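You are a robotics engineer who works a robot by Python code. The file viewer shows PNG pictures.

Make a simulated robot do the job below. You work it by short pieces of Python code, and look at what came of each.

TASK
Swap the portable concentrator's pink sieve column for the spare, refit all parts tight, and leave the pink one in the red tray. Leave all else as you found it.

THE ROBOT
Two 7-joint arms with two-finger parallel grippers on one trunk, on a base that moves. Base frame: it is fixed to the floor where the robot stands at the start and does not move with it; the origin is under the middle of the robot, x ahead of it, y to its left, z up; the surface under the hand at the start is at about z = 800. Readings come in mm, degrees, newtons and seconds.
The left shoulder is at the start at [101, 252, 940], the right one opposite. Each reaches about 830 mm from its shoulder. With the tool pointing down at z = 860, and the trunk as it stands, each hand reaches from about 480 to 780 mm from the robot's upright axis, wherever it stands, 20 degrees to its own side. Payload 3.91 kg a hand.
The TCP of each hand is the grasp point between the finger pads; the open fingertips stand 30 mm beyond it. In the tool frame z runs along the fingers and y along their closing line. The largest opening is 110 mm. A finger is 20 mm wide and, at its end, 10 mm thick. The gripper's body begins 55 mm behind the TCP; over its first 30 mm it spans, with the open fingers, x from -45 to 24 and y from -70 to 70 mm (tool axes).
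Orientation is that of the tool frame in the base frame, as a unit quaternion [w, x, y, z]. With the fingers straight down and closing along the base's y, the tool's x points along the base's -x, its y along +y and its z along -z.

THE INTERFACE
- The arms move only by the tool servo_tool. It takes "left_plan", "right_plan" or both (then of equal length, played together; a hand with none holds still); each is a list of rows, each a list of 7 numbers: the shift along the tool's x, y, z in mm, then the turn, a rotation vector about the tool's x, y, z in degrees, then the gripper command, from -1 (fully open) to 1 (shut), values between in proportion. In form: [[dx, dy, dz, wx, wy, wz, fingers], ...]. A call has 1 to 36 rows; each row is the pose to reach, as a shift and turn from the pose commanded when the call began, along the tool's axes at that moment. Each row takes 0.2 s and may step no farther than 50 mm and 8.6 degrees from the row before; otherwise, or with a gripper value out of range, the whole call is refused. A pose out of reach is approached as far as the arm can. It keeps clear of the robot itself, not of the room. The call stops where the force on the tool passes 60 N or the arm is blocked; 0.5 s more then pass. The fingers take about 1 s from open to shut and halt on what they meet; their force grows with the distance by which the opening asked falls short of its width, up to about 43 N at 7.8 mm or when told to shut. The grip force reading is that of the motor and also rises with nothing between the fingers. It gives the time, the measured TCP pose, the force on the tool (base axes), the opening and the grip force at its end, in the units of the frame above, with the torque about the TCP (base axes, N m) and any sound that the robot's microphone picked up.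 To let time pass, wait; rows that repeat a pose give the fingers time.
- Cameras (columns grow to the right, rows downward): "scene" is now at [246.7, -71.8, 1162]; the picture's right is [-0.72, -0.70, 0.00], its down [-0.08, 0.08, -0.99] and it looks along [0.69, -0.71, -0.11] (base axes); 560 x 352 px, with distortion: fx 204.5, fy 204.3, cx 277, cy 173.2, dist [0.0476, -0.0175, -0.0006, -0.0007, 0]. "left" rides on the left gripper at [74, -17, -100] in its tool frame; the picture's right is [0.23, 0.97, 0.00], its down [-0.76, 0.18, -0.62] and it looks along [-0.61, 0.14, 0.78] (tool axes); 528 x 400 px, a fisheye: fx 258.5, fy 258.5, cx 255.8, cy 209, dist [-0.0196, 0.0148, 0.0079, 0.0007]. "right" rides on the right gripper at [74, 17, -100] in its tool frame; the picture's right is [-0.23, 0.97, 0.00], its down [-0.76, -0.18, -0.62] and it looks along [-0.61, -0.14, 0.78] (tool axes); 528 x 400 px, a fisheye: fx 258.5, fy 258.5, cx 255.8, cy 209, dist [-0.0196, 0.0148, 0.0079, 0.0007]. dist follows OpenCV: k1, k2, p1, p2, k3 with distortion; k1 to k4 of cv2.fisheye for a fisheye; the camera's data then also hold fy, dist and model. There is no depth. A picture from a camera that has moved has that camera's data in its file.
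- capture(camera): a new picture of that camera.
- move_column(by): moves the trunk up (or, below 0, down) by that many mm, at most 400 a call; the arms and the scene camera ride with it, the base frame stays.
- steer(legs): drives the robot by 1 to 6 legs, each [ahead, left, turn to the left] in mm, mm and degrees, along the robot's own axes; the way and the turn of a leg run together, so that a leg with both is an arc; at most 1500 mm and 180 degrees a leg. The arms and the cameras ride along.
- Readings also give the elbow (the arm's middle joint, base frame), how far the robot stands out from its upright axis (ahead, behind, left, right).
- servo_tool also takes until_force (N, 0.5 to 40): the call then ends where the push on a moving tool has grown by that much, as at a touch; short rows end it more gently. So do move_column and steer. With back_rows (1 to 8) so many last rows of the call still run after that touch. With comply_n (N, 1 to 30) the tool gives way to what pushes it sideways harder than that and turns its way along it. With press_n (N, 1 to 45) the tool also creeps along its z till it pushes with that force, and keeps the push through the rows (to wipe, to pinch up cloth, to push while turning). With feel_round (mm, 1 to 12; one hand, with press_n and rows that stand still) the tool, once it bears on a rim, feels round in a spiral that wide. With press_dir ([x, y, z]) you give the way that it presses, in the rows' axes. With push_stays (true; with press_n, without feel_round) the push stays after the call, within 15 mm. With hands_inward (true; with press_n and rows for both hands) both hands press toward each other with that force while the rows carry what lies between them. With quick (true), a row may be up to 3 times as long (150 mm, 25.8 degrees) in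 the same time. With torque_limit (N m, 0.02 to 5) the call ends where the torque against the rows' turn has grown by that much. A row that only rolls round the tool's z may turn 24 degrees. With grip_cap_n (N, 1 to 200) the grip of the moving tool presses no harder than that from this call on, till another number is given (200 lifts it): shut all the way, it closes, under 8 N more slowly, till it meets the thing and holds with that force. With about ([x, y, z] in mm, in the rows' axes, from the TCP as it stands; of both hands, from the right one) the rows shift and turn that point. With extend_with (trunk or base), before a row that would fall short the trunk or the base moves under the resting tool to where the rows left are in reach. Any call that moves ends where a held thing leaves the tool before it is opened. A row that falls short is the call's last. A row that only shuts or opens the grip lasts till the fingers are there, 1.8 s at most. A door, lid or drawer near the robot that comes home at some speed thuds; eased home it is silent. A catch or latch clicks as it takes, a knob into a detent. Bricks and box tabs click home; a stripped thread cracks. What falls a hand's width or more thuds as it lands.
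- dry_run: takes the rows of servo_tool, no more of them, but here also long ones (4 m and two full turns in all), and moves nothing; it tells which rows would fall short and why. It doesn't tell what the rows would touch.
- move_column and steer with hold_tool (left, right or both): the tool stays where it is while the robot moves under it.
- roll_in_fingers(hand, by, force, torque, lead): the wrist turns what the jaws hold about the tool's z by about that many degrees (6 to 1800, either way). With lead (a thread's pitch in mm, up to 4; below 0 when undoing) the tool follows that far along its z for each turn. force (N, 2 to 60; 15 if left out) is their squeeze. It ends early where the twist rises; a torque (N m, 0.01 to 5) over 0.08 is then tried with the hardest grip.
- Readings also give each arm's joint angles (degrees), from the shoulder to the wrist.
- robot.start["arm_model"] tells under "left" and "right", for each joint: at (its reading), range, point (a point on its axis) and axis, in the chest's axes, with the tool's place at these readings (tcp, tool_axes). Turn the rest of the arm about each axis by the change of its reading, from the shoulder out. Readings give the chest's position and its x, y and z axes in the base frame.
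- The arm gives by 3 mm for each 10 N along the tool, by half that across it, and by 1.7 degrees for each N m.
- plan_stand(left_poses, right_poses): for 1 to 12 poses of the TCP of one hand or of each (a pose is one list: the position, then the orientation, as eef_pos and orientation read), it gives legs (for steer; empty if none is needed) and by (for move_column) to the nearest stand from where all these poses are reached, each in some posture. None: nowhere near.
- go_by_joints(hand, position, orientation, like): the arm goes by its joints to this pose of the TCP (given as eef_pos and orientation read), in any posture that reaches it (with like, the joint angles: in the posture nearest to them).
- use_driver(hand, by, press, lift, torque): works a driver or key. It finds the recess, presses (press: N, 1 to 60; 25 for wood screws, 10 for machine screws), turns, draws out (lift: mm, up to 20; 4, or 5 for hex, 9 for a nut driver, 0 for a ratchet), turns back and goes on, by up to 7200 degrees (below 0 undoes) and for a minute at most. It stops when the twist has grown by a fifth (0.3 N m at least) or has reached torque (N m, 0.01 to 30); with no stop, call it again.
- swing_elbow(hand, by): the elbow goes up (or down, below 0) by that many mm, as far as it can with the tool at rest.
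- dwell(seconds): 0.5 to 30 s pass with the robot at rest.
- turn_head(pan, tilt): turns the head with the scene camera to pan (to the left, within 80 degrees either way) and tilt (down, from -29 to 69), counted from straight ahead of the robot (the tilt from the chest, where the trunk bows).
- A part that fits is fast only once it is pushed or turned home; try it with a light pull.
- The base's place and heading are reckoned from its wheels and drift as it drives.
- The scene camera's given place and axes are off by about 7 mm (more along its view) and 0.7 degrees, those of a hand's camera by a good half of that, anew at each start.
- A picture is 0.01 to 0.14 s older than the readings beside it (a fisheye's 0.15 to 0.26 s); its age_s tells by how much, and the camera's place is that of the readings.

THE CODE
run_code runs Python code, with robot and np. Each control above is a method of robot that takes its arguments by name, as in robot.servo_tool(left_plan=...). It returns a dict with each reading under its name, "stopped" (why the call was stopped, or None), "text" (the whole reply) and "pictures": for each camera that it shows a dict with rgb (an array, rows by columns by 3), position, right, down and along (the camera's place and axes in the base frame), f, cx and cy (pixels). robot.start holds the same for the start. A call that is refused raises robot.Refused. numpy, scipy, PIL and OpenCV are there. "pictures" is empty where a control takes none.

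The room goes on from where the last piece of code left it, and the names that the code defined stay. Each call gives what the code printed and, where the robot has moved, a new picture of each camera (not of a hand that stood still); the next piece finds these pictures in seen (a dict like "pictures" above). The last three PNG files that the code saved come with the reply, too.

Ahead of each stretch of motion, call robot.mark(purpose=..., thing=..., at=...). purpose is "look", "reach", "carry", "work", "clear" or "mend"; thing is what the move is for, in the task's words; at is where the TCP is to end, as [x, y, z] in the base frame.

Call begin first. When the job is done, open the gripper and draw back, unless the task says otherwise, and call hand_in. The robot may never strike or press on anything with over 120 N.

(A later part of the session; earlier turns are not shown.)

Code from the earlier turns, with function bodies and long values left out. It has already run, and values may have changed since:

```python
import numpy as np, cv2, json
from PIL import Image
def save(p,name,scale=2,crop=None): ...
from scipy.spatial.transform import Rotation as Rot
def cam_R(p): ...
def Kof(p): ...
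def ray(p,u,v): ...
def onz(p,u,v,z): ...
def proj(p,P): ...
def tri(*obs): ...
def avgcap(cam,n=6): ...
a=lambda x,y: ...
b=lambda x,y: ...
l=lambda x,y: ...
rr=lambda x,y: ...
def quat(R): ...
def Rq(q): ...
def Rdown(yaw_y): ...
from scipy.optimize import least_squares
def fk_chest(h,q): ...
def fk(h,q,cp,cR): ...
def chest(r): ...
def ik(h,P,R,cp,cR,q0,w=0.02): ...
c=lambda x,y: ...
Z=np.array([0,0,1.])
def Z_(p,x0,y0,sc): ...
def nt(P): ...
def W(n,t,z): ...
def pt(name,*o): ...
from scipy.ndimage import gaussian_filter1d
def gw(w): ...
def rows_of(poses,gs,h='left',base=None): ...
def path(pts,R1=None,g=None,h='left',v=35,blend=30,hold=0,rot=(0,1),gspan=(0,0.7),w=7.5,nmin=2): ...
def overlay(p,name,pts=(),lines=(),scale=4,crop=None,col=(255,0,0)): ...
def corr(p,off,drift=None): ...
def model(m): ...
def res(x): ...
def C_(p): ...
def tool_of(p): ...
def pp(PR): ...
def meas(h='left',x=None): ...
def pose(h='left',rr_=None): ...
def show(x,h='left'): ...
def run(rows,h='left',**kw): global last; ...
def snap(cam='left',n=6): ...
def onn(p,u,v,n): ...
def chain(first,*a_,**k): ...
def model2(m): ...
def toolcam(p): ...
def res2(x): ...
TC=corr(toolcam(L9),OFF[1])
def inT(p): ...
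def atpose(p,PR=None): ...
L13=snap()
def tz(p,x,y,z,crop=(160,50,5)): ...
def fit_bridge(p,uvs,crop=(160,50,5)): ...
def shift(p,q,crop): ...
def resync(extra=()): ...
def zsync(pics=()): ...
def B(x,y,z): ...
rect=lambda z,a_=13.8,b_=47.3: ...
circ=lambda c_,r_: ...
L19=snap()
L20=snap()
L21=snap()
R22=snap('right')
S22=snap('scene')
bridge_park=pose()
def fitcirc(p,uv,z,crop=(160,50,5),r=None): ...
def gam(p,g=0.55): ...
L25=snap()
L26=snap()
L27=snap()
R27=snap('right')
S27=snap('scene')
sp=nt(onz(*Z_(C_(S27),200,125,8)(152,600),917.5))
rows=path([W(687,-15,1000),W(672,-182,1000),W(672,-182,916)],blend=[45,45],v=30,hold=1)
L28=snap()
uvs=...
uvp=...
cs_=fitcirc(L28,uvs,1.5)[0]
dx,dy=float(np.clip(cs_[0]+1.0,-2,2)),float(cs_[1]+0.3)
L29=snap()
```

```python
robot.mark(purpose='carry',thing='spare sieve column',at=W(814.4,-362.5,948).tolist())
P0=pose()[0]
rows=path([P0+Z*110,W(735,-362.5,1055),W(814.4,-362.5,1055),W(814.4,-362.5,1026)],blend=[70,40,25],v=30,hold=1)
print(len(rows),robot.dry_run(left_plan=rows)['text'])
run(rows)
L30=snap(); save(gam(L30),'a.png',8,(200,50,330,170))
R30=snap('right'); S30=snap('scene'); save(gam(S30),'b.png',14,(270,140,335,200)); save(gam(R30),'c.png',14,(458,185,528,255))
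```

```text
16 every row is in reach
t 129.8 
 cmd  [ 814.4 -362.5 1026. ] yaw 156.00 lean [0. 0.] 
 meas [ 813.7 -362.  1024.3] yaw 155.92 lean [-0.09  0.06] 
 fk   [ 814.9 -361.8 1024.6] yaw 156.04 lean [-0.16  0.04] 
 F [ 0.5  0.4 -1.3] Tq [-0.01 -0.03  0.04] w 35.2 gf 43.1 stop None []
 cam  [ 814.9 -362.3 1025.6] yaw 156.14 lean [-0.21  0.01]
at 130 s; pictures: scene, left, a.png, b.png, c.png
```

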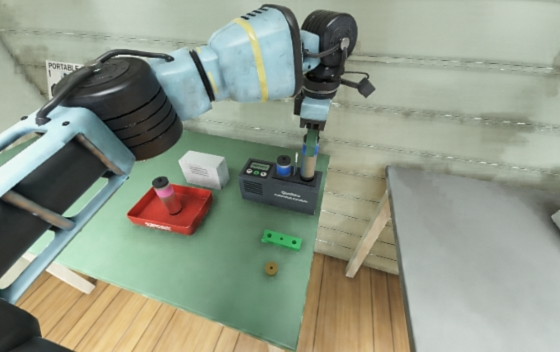

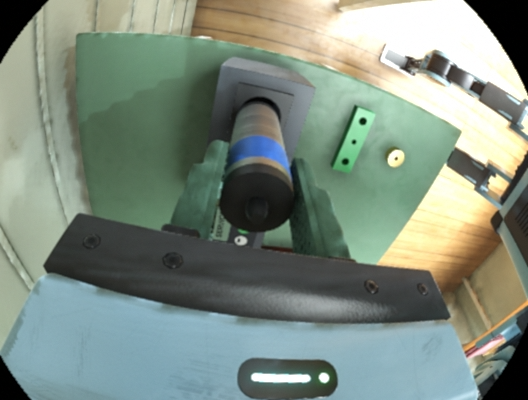

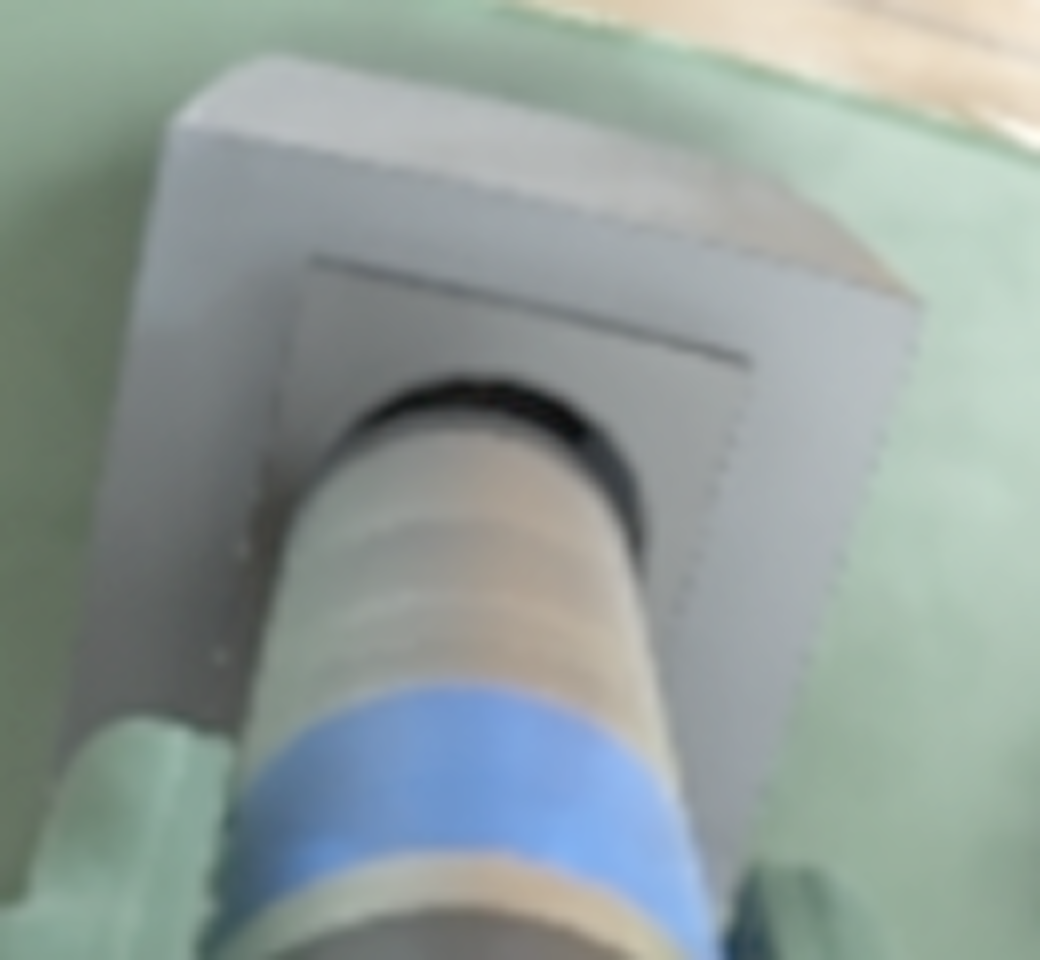

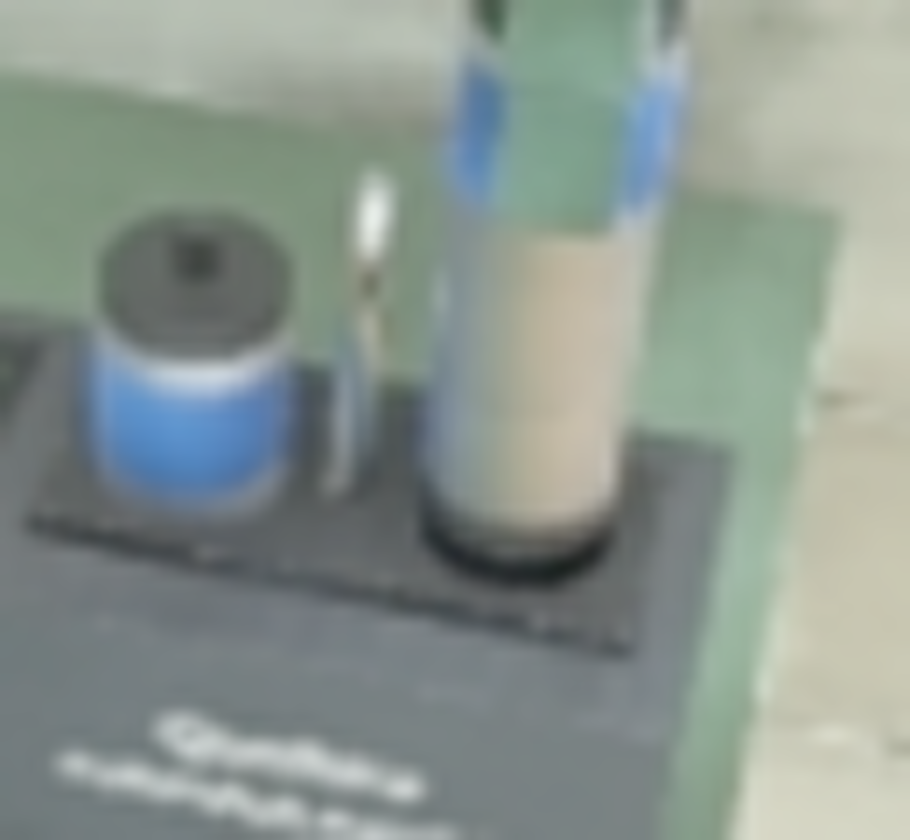

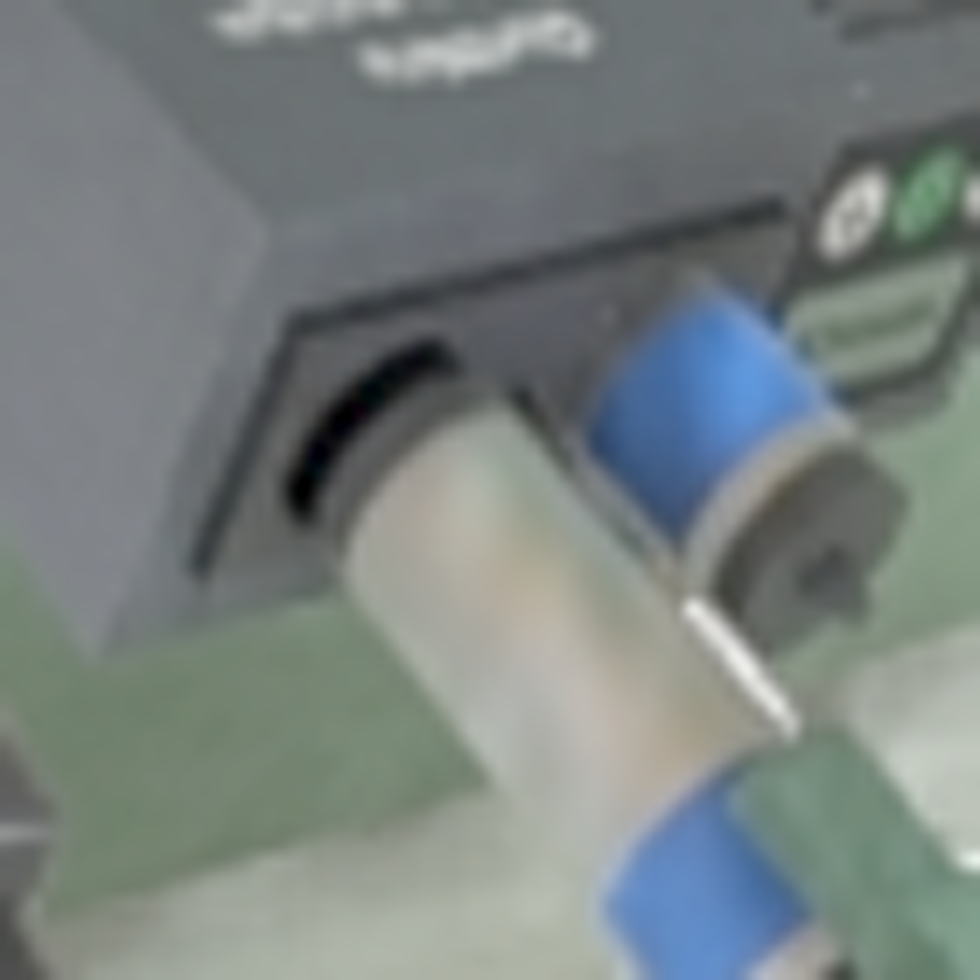

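```python
cr=(200,50,8)
rim=[(318,470),(350,428),(400,392),(480,373),(550,390),(605,436),(638,495),(646,540)]
col=[(283,560),(305,502),(345,462),(400,432),(470,421),(540,441),(590,482),(622,535)]
for z in (119,121): print(z,fitcirc(L30,rim,z,cr))
for z in (104,106,108): print(z,fitcirc(L30,col,z,cr),fitcirc(L30,col,z,cr,r=17.9))
print(tz(L30,311,264,120,cr),tz(L30,753,366,120,cr),tz(L30,172,122,125,cr),tz(L30,925,302,125,cr))
```

```text
119 (array([-0.3 ,  0.93, 18.62]), np.float64(0.30199280629627623))
121 (array([-0.95,  1.1 , 18.79]), np.float64(0.3047501987743466))
104 (array([-1.4 , -0.82, 18.  ]), np.float64(0.2276286593056689)) (array([-1.28, -0.86, 17.  ]), np.float64(0.23337535525368125))
106 (array([-2.11, -0.66, 18.18]), np.float64(0.2298598315589402)) (array([-1.77, -0.77, 17.  ]), np.float64(0.2801028837681194))
108 (array([-2.82, -0.51, 18.36]), np.float64(0.23209101124796305)) (array([-2.26, -0.68, 17.  ]), np.float64(0.4059814413180156))
[ 25.98 -22.93 120.  ] [ 26.13  25.23 120.  ] [ 37.83 -40.79 125.  ] [ 37.75  42.36 125.  ]
at 130 s; pictures: none, as the robot has not moved
```

```python
dx,dy=0.5,1.6
rows=[[dx,dy,0.5,0,0,0,1],[dx,dy,2,0,0,0,1],[dx,dy,5,0,0,0,1],[dx,dy,9,0,0,0,1]]
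rows+=[[dx,dy-1.0*(d-9)/64,d,0,0,0,1] for d in (14,24,34,44,54,64,70,73)]
rows+=[[dx,dy-1.0,d,0,0,0,1] for d in (75,77,79,81,83)]
run(rows,until_force=7)
L31=snap(); save(gam(L31),'a.png',5,(160,50,370,250))
R31=snap('right'); save(R31,'c.png',12,(468,200,528,280))
```

```text
!! stopped: CMD needs a resync
t 134.8 
 cmd  [ 813.8 -363.   943. ] yaw 156.00 lean [0. 0.] 
 meas [ 814.  -361.8  948.8] yaw 155.92 lean [-0.09  0.06] 
 fk   [ 813.9 -362.9  948.9] yaw 155.98 lean [-0.12  0.01] 
 F [-0.2  0.1  0.3] Tq [ 0.02  0.01 -0.02] w 35.2 gf 43.1 stop stopped in row 17 (left hand): the force on the tool changed by as much as was asked; the commanded pose now lies on the row's line, as far along as the tool got ["stopped in row 17 (left hand): the force on the tool changed by as much as was asked; the commanded pose now lies on the row's line, as far along as the tool got"]
 cam  [ 814.4 -362.6  949. ] yaw 156.07 lean [-0.17  0.08]
at 135 s; pictures: scene, left, a.png, c.png
```

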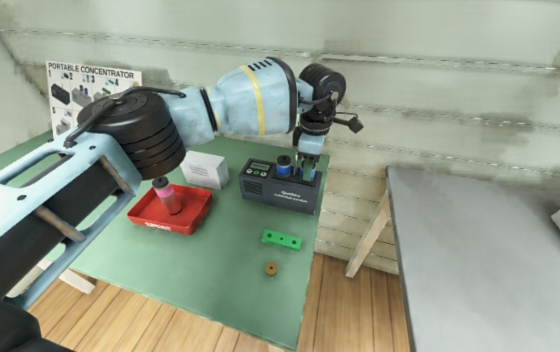

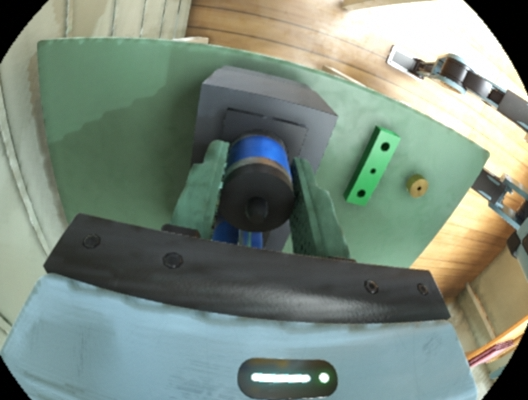

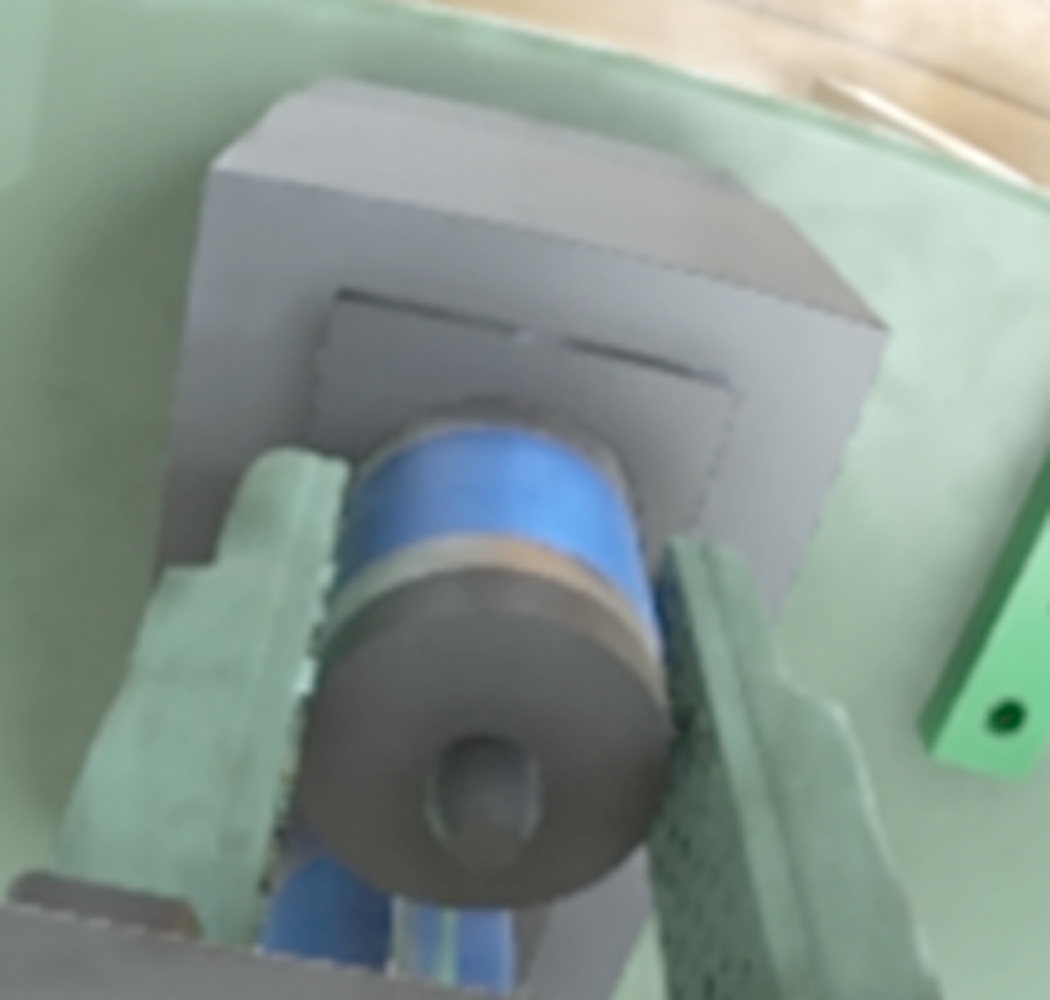

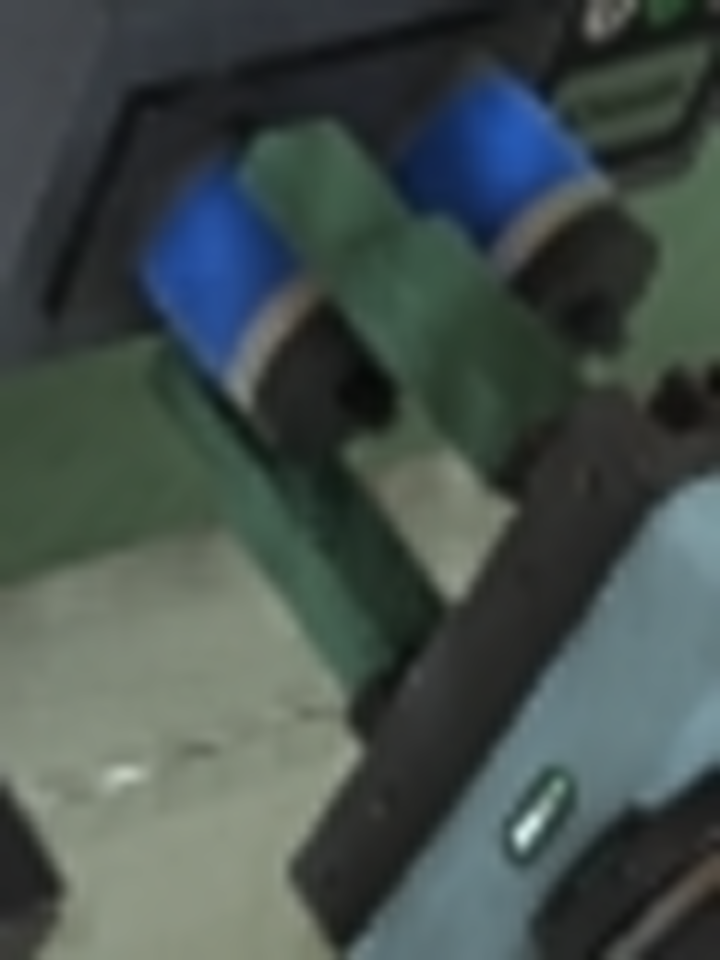

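```python
zsync([L31])
robot.mark(purpose='work',thing='spare sieve column',at=W(814,-363.3,948).tolist())
run([[0.4,-0.3,d,0,0,0,1] for d in (2,4,6,6,6)])
L32=snap(); save(gam(L32),'a.png',5,(160,50,370,250))
print(shift(L31,L32,(190,60,345,125)),shift(L31,L32,(230,140,285,225)))
```

```text
zsync [ 813.8 -363.   948.9] yaw 156.00 lean [0. 0.]
t 135.9 
 cmd  [ 814.1 -363.4  942.9] yaw 156.00 lean [0. 0.] 
 meas [ 814.2 -362.1  948.7] yaw 155.92 lean [-0.19  0.13] 
 fk   [ 815.1 -363.6  950. ] yaw 155.98 lean [-0.15  0.07] 
 F [-1.   0.7  9.7] Tq [ 0.1   0.12 -0.03] w 35.2 gf 42.7 stop None []
 cam  [ 813.7 -362.7  948.4] yaw 156.11 lean [-0.2   0.16]
(array([0.11, 0.06], dtype=float32), 0.997) (array([0.14, 0.01], dtype=float32), 0.994)
at 136 s; pictures: scene, a.png
```

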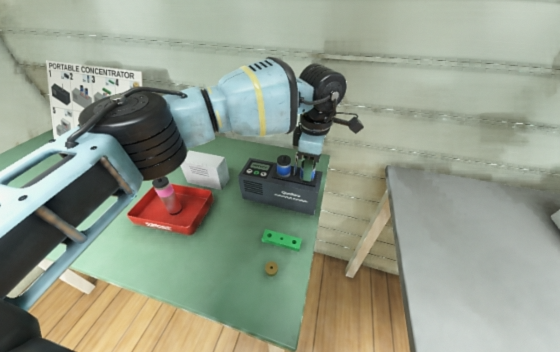

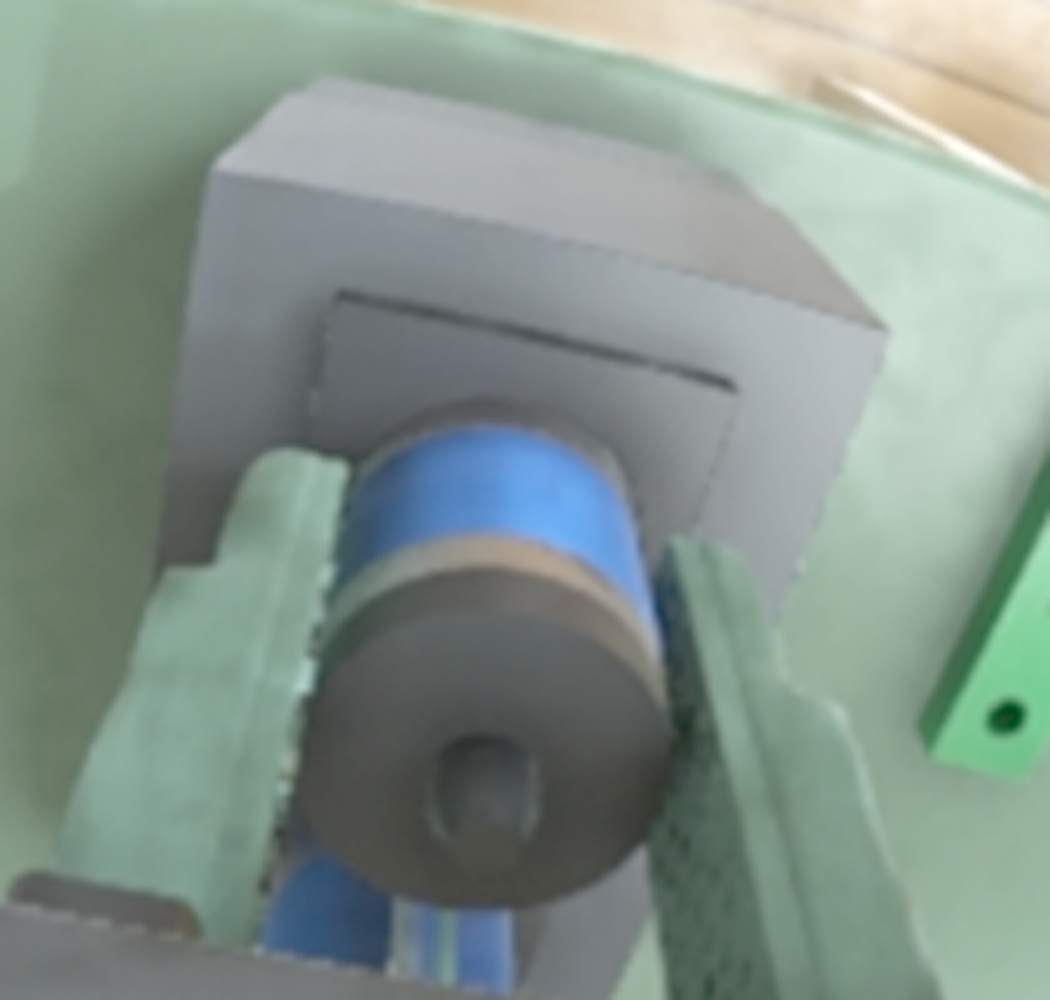

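```python
from scipy.ndimage import map_coordinates
def edge_pts(p,c,z,r,angs,chan,sign=0,half=4,cam=None):
    cam=TC if cam is None else cam; im=chan(p['rgb'].astype(float)); out=[]
    for t in np.radians(angs):
        d=np.array([np.cos(t),np.sin(t),0]); P=np.array([c[0],c[1],z])+r*d
        u0=proj(cam,P)[0]; tn=proj(cam,P+0.1*np.array([-d[1],d[0],0]))[0]-u0; nn=np.array([tn[1],-tn[0]]); nn/=np.linalg.norm(nn)
        if nn@(proj(cam,P+d)[0]-u0)<0: nn=-nn
        ss=np.arange(-half,half+.01,.1); U=u0+ss[:,None]*nn
        v=map_coordinates(im,[U[:,1],U[:,0]],order=3); g=np.gradient(gaussian_filter1d(v,4)); g=np.abs(g) if sign==0 else g*sign
        out.append(U[np.argmax(g)])
    return np.array(out)
gray=lambda a_:np.sqrt(a_.mean(2))
def capfit(p):
    near=edge_pts(p,(-2,0),5,17.7,np.arange(-60,45,5),gray,1,3.5); far=edge_pts(p,(-2,0),-3,17.7,np.arange(125,215,5),gray,1,3.5)
    def rs(x): return np.r_[[np.linalg.norm(onz(TC,u,v,x[2]+8)[:2]-x[:2])-17.7 for u,v in near],[np.linalg.norm(onz(TC,u,v,x[2])[:2]-x[:2])-17.7 for u,v in far]]
    o=least_squares(rs,[-2,0,-3],loss='soft_l1',f_scale=0.1); return o.x,np.median(np.abs(o.fun)).round(2)
for nm,p_ in (('pink home',L25),('pink up',L26),('pink tray',L27),('spare table',L29),('spare air',L30),('spare in',L31),('spare pressed',L32)): print(nm,capfit(p_))
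R32=snap('right')
im=np.hstack([R22['rgb'][210:245,474:510],R32['rgb'][210:245,474:510]]); im=cv2.resize(im,None,fx=16,fy=16,interpolation=cv2.INTER_CUBIC); im=(255*(im/255.)**.6).astype(np.uint8); im[::32,::2]=(255,255,0); im[::2,::32]=(255,255,0); Image.fromarray(im).save('c.png')
```

```text
pink home (array([-0.56, -0.47, -5.02]), np.float64(0.06))
pink up (array([-0.49, -0.54, -5.12]), np.float64(0.05))
pink tray (array([-0.8 , -0.42, -4.54]), np.float64(0.05))
spare table (array([-2.06, -0.49, -4.55]), np.float64(0.07))
spare air (array([-1.89, -0.41, -4.78]), np.float64(0.06))
spare in (array([-1.82, -0.32, -4.89]), np.float64(0.08))
spare pressed (array([-1.81, -0.31, -4.89]), np.float64(0.06))
at 136 s; pictures: c.png
```

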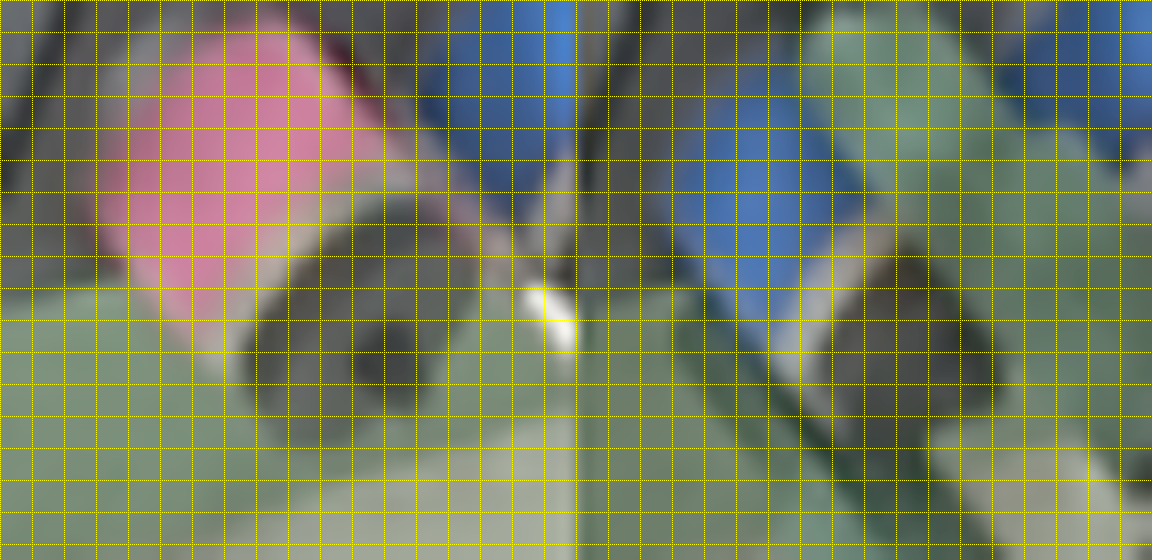

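```python
robot.mark(purpose='clear',thing='spare sieve column',at=W(814,-363,1020).tolist())
run([[0.3,0,-5.5,0,0,0,1],[0.3,0,-6,0,0,0,gw(54)],[0.3,0,-6,0,0,0,gw(54)]])
L33=snap(); print(capfit(L33),shift(L31,L33,(190,60,345,125)))
Pb,Rb=bridge_park
robot.mark(purpose='reach',thing='green bridge over the columns',at=(Pb+Z*1.5).tolist())
P0=pose()[0]
rows=path([P0+Z*80,Pb+Z*190,Pb+Z*8],Rdown(155.96),g=gw(44),gspan=(0.3,0.7),blend=[30,70],v=32)
e=np.array(rows[-1]); 
for d in (3.5,5.5,6): rows.append((e+[0,0,d,0,0,0,0]).tolist())
run(rows)
L34=snap(); save(L34,'a.png',5,(160,50,370,250))
R34=snap('right'); S34=snap('scene'); save(R34,'c.png',12,(468,200,528,280))
print(shift(R22,R34,(488,222,506,241)),shift(S22,S34,(300,156,320,168)),shift(R22,R34,(440,165,510,205)))
```

```text
t 136.8 
 cmd  [ 814.1 -363.7  948.9] yaw 156.00 lean [0. 0.] 
 meas [ 813.3 -363.9  948.1] yaw 155.92 lean [-0.04 -0.25] 
 fk   [ 814.5 -363.1  948.9] yaw 156.07 lean [-0.05 -0.16] 
 F [ 0.6 -0.3 -0.2] Tq [-0.01 -0.03 -0.02] w 54.2 gf 0.0 stop None []
 cam  [ 813.5 -362.9  949.6] yaw 156.12 lean [-0.23 -0.11]
(array([-2.32, -0.35, -4.85]), np.float64(0.07)) (array([-0.31,  1.82], dtype=float32), 0.99)
t 140.5 
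 cmd  [ 674.3 -328.6  832.7] yaw 155.96 lean [ 0. -0.] 
 meas [ 674.4 -328.7  832.1] yaw 155.92 lean [-0.13 -0.19] 
 fk   [ 673.4 -329.6  831.6] yaw 155.93 lean [-0.24 -0.2 ] 
 F [ 0.3 -0.5  0.1] Tq [ 0.03 -0.01  0.03] w 43.9 gf 0.1 stop None []
 cam  [ 675.2 -328.4  832.2] yaw 156.00 lean [-0.32 -0.22]
(array([0.16, 0.02], dtype=float32), 0.946) (array([-0.11,  0.88], dtype=float32), 0.992) (array([0.7 , 0.32], dtype=float32), 0.939)
at 141 s; pictures: scene, left, a.png, c.png
```

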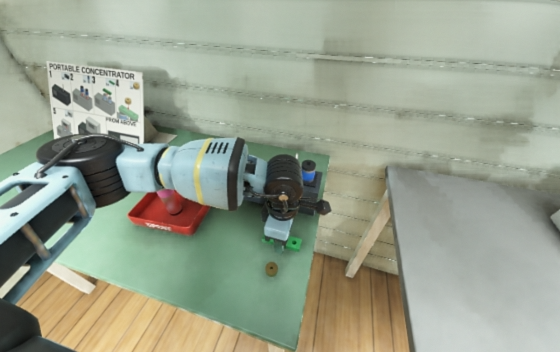

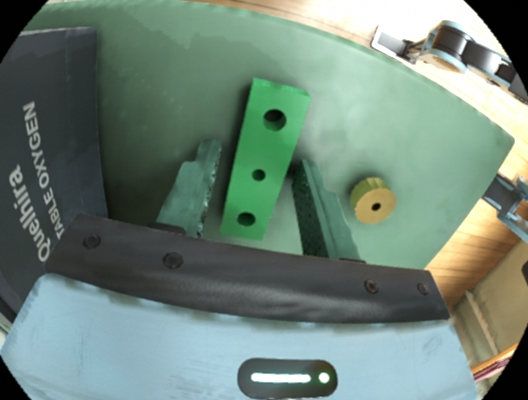

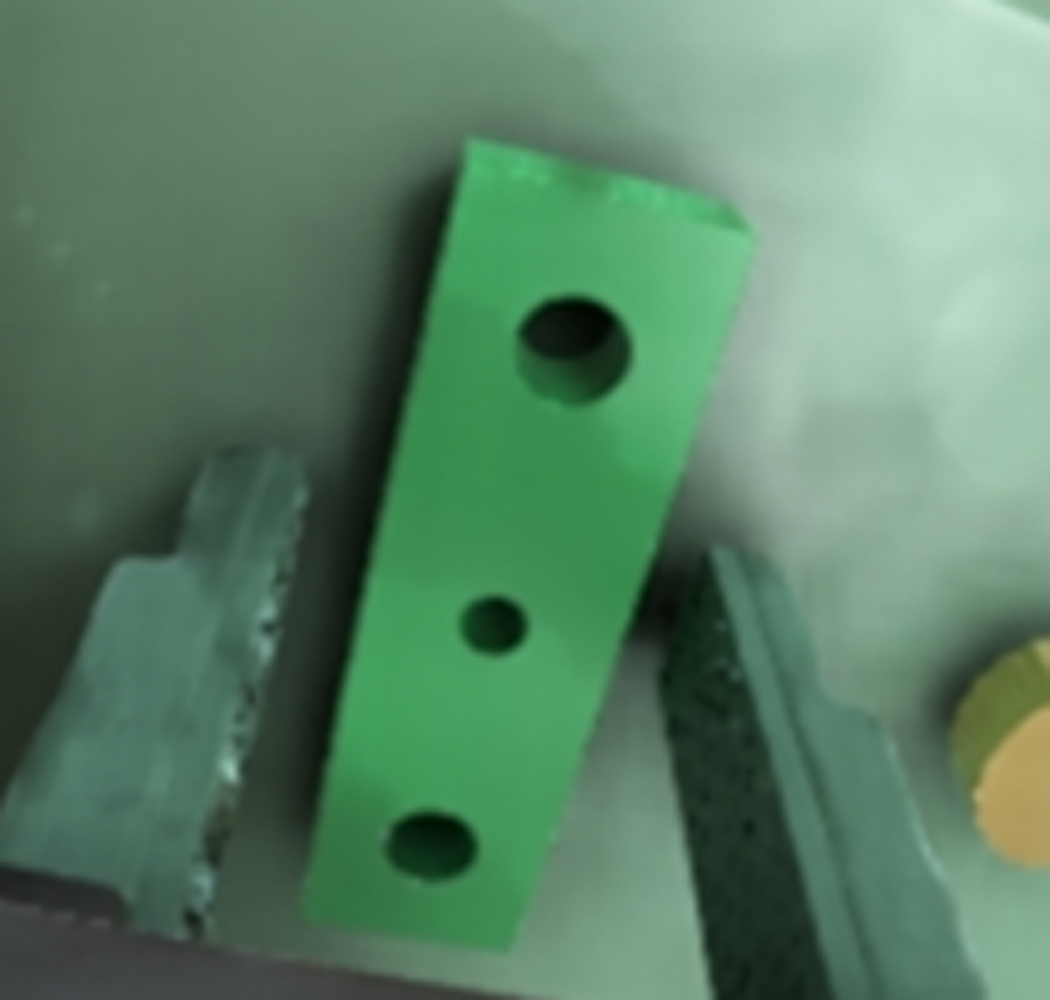

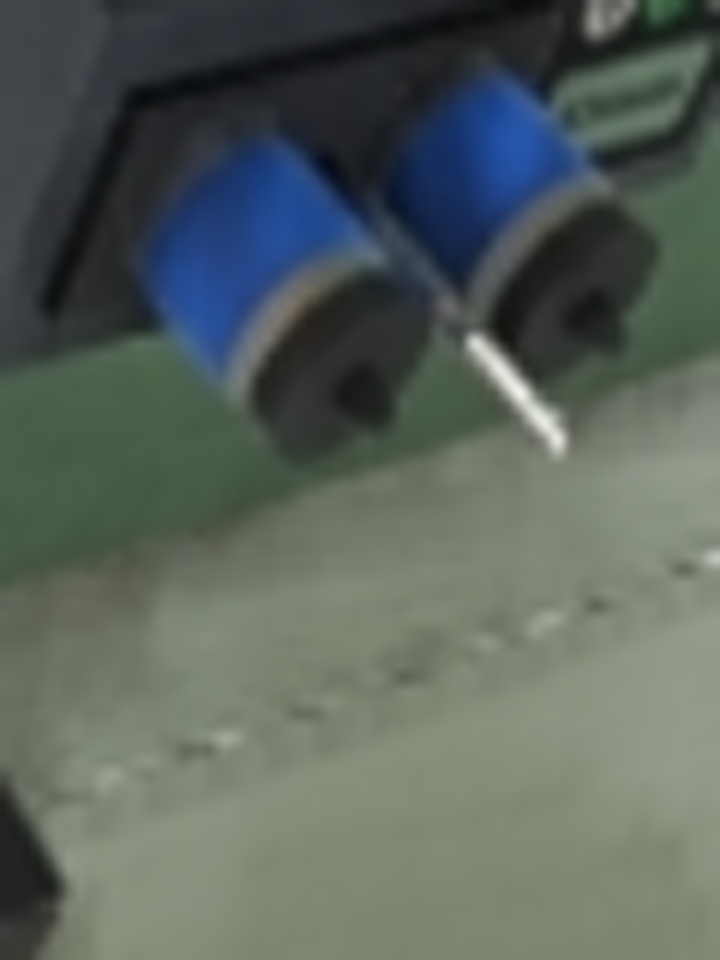

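```python
resync([L34])
P0=pose()[0]
run(rows_of([(P0,Rdown(155.95))]*2,[1,1]))
L35=snap(); save(L35,'b.png',5,(160,50,370,250))
robot.mark(purpose='carry',thing='green bridge over the columns',at=W(815,-329,985).tolist())
rows=path([P0+Z*205,W(815,-329,1045),W(815,-329,1017)],blend=[70,24],v=32,hold=1)
run(rows)
L36=snap(); save(gam(L36,.7),'a.png',5,(160,20,370,250))
R36=snap('right'); S36=snap('scene'); save(R36,'c.png',12,(468,200,528,280))
```

```text
resync [ 674.4 -328.9  832. ] yaw 155.95 lean [-0.23 -0.2 ]
t 141.0 
 cmd  [ 674.4 -328.9  832. ] yaw 155.95 lean [-0. -0.] 
 meas [ 674.1 -329.   832. ] yaw 155.92 lean [ 0.19 -0.13] 
 fk   [ 673.4 -329.4  831.2] yaw 155.97 lean [ 0.09 -0.05] 
 F [-0.3 -0.4 -0.9] Tq [0.01 0.04 0.  ] w 27.6 gf 42.8 stop None []
 cam  [ 674.6 -328.3  830.6] yaw 156.01 lean [ 0.1  -0.04]
t 144.1 
 cmd  [ 815. -329. 1017.] yaw 155.95 lean [ 0. -0.] 
 meas [ 815.6 -330.4 1018.4] yaw 155.92 lean [ 0.19 -0.13] 
 fk   [ 815.  -329.8 1016.7] yaw 155.91 lean [ 0.09 -0.16] 
 F [ 0.9  0.2 -0.1] Tq [ 0.02 -0.01 -0.01] w 27.1 gf 42.2 stop None []
 cam  [ 814.2 -328.4 1016.3] yaw 156.00 lean [ 0.03 -0.05]
at 144 s; pictures: scene, left, b.png, a.png, c.png
```

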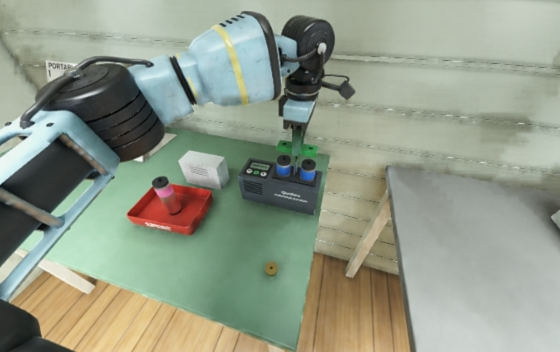

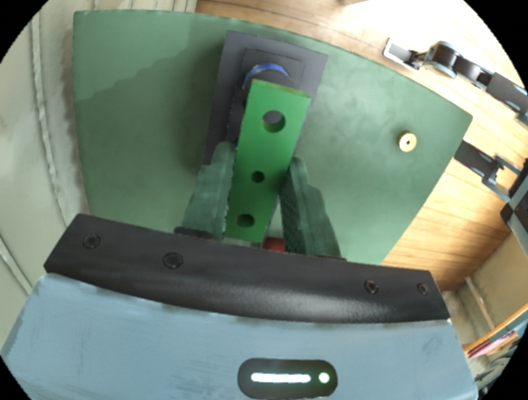

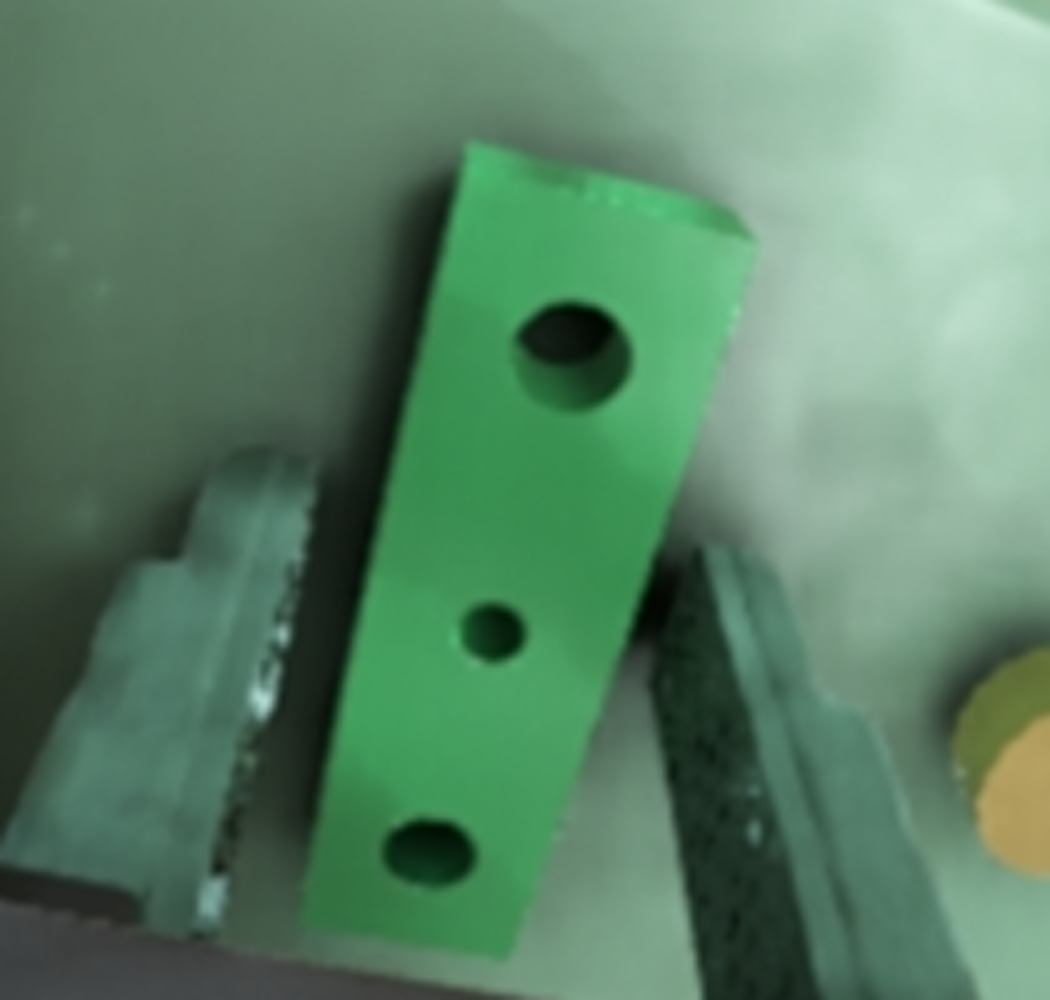

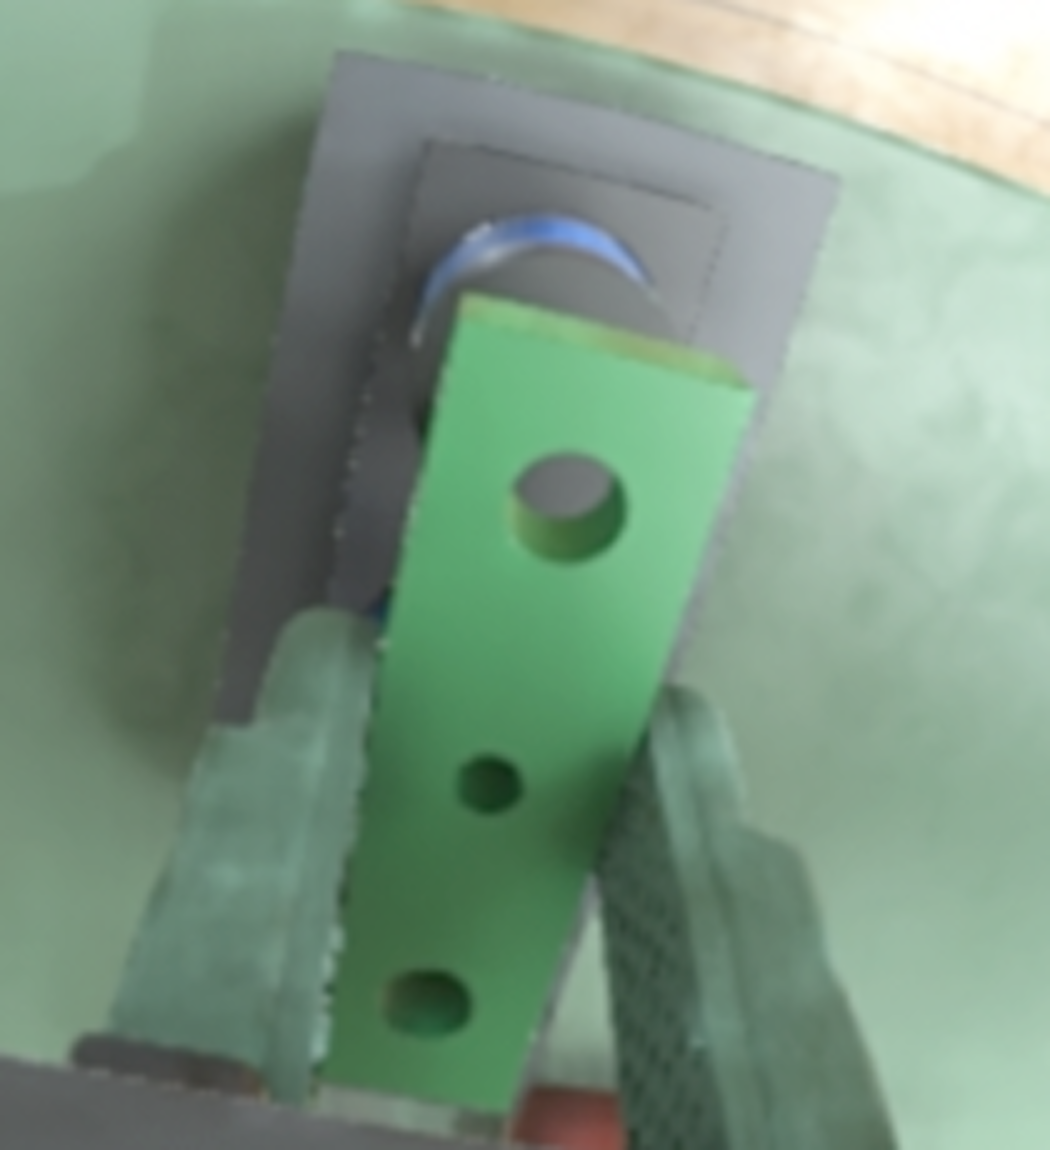

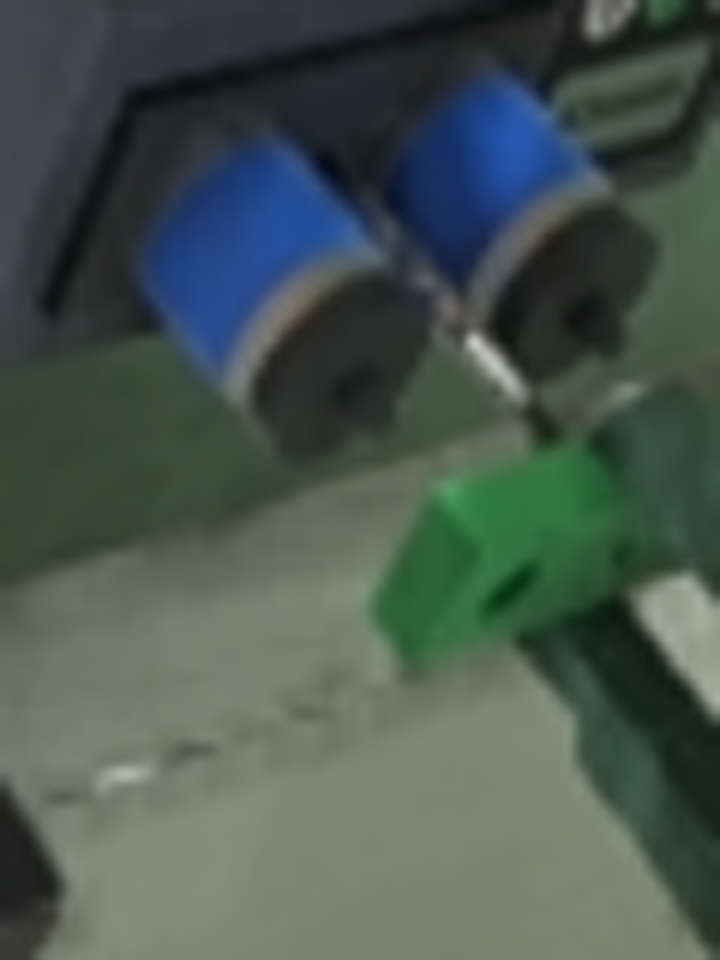

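```python
def line_pts(p,A_,B_,n,chan,half=4):
    im=chan(p['rgb'].astype(float)); out=[]
    for u in np.linspace(0,1,n):
        P=A_+(B_-A_)*u; u0=proj(TC,P)[0]; tn=proj(TC,P+(B_-A_)*1e-3)[0]-u0; nn=np.array([tn[1],-tn[0]]); nn/=np.linalg.norm(nn)
        ss=np.arange(-half,half+.01,.1); U=u0+ss[:,None]*nn
        g=np.abs(np.gradient(gaussian_filter1d(map_coordinates(im,[U[:,1],U[:,0]],order=3),4))); out.append(U[np.argmax(g)])
    return np.array(out)
grn=lambda a_:a_[...,1]
def bodyfit(p,x0=None,span=(15,64)):
    # stud foot (at the body's top) in the tool frame, and yaw
    Pt,Rt=tool_of(p); dn=Rt.T@-Z
    Rl=Rot.from_rotvec(np.cross([0,0,1],dn)).as_matrix()
    x=np.r_[Rt.T@(W(815,-329.5,900.5)-Pt),0.] if x0 is None else np.array(x0,float)
    fr=lambda x:Rl@Rot.from_euler('z',x[3],degrees=True).as_matrix()
    E=[((68.8,-36,0),(68.8,36,0),0,68.8),((span[0],-41.1,0),(span[1],-41.1,0),1,-41.1),((span[0],41.1,0),(span[1],41.1,0),1,41.1)]
    for half in (5,2.5):
        pts=[line_pts(p,x[:3]+fr(x)@np.array(A_),x[:3]+fr(x)@np.array(B_),25,grn,half) for A_,B_,_,_ in E]
        def rs(x):
            o=[];F=fr(x)
            for U,(_,_,k,val) in zip(pts,E):
                for u,v in U:
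                    c_,d=ray(TC,u,v); c_=F.T@(c_-x[:3]); d=F.T@d; o.append((c_-d*c_[2]/d[2])[k]-val)
            return np.array(o)
        o=least_squares(rs,x,loss='soft_l1',f_scale=0.15); x=o.x
    return x,(x[:3]-dn*78)
for nm,p_ in (('L13',L13),('L19',L19),('L20',L20),('L21',L21),('L36',L36)): print(nm,*bodyfit(p_),tool_of(p_)[0][2].round(1))
print(fit_bridge(L21,((570,364),(428,862),(463,162),(759,246),(510,970),None)),fit_bridge(L36,((569,508),(427,1002),(461,309),(755,391),(507,1112),None),(160,20,5)))
print(tz(L21,490,642,14.5),tz(L36,490,784,15.5,(160,20,5)))
```

```text
L13 [-0.65  0.88 99.11  0.5 ] [-0.85  1.11 21.11] 1001.7
L19 [ 1.16 -1.19 79.92  0.43] [ 0.85 -1.18  1.92] 984.0
L20 [ 1.18 -0.28 78.94 -0.15] [ 0.79 -0.34  0.94] 982.5
L21 [ 1.75  0.54 93.84 -0.09] [ 1.36  0.48 15.84] 999.9
L36 [  1.04   0.15 112.69  -0.08] [ 1.11  0.11 34.69] 1016.3
(array([ 1.33, -0.52, 13.63,  0.05]), np.float64(1.005936813536323)) (array([ 1.36, -0.71, 15.13,  0.14]), np.float64(0.8285100781936023))
[ 0.65 -0.35 14.5 ] [ 1.01 -0.44 15.5 ]
at 144 s; pictures: none, as the robot has not moved
```

```python
rows=[[0.1,0.4,d,0,0,0,1] for d in (2,4.5,7,10,14,18,21,24,27,29,31,33,35,37,39,41)]
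run(rows,until_force=8)
L37=snap(); save(L37,'a.png',5,(160,50,370,250)); print(bodyfit(L37))
R37=snap('right'); save(R37,'c.png',12,(468,200,528,280))
```

```text
!! stopped: CMD needs a resync
t 147.8 
 cmd  [ 814.6 -329.1  976. ] yaw 155.95 lean [ 0. -0.] 
 meas [ 813.6 -327.9  984.5] yaw 156.01 lean [ 0.19 -0.13] 
 fk   [ 813.8 -329.8  983.8] yaw 155.95 lean [ 0.   -0.12] 
 F [-0.1  0.6 -0.8] Tq [-0.01 -0.03 -0.01] w 27.1 gf 43.8 stop stopped in row 16 (left hand): the force on the tool changed by as much as was asked; the commanded pose now lies on the row's line, as far along as the tool got ["stopped in row 16 (left hand): the force on the tool changed by as much as was asked; the commanded pose now lies on the row's line, as far along as the tool got"]
 cam  [ 815.2 -329.3  984.2] yaw 156.06 lean [ 0.05 -0.09]
(array([ 0.88, -0.25, 80.78, -0.08]), array([ 1.  , -0.32,  2.78]))
at 148 s; pictures: scene, left, a.png, c.png
```

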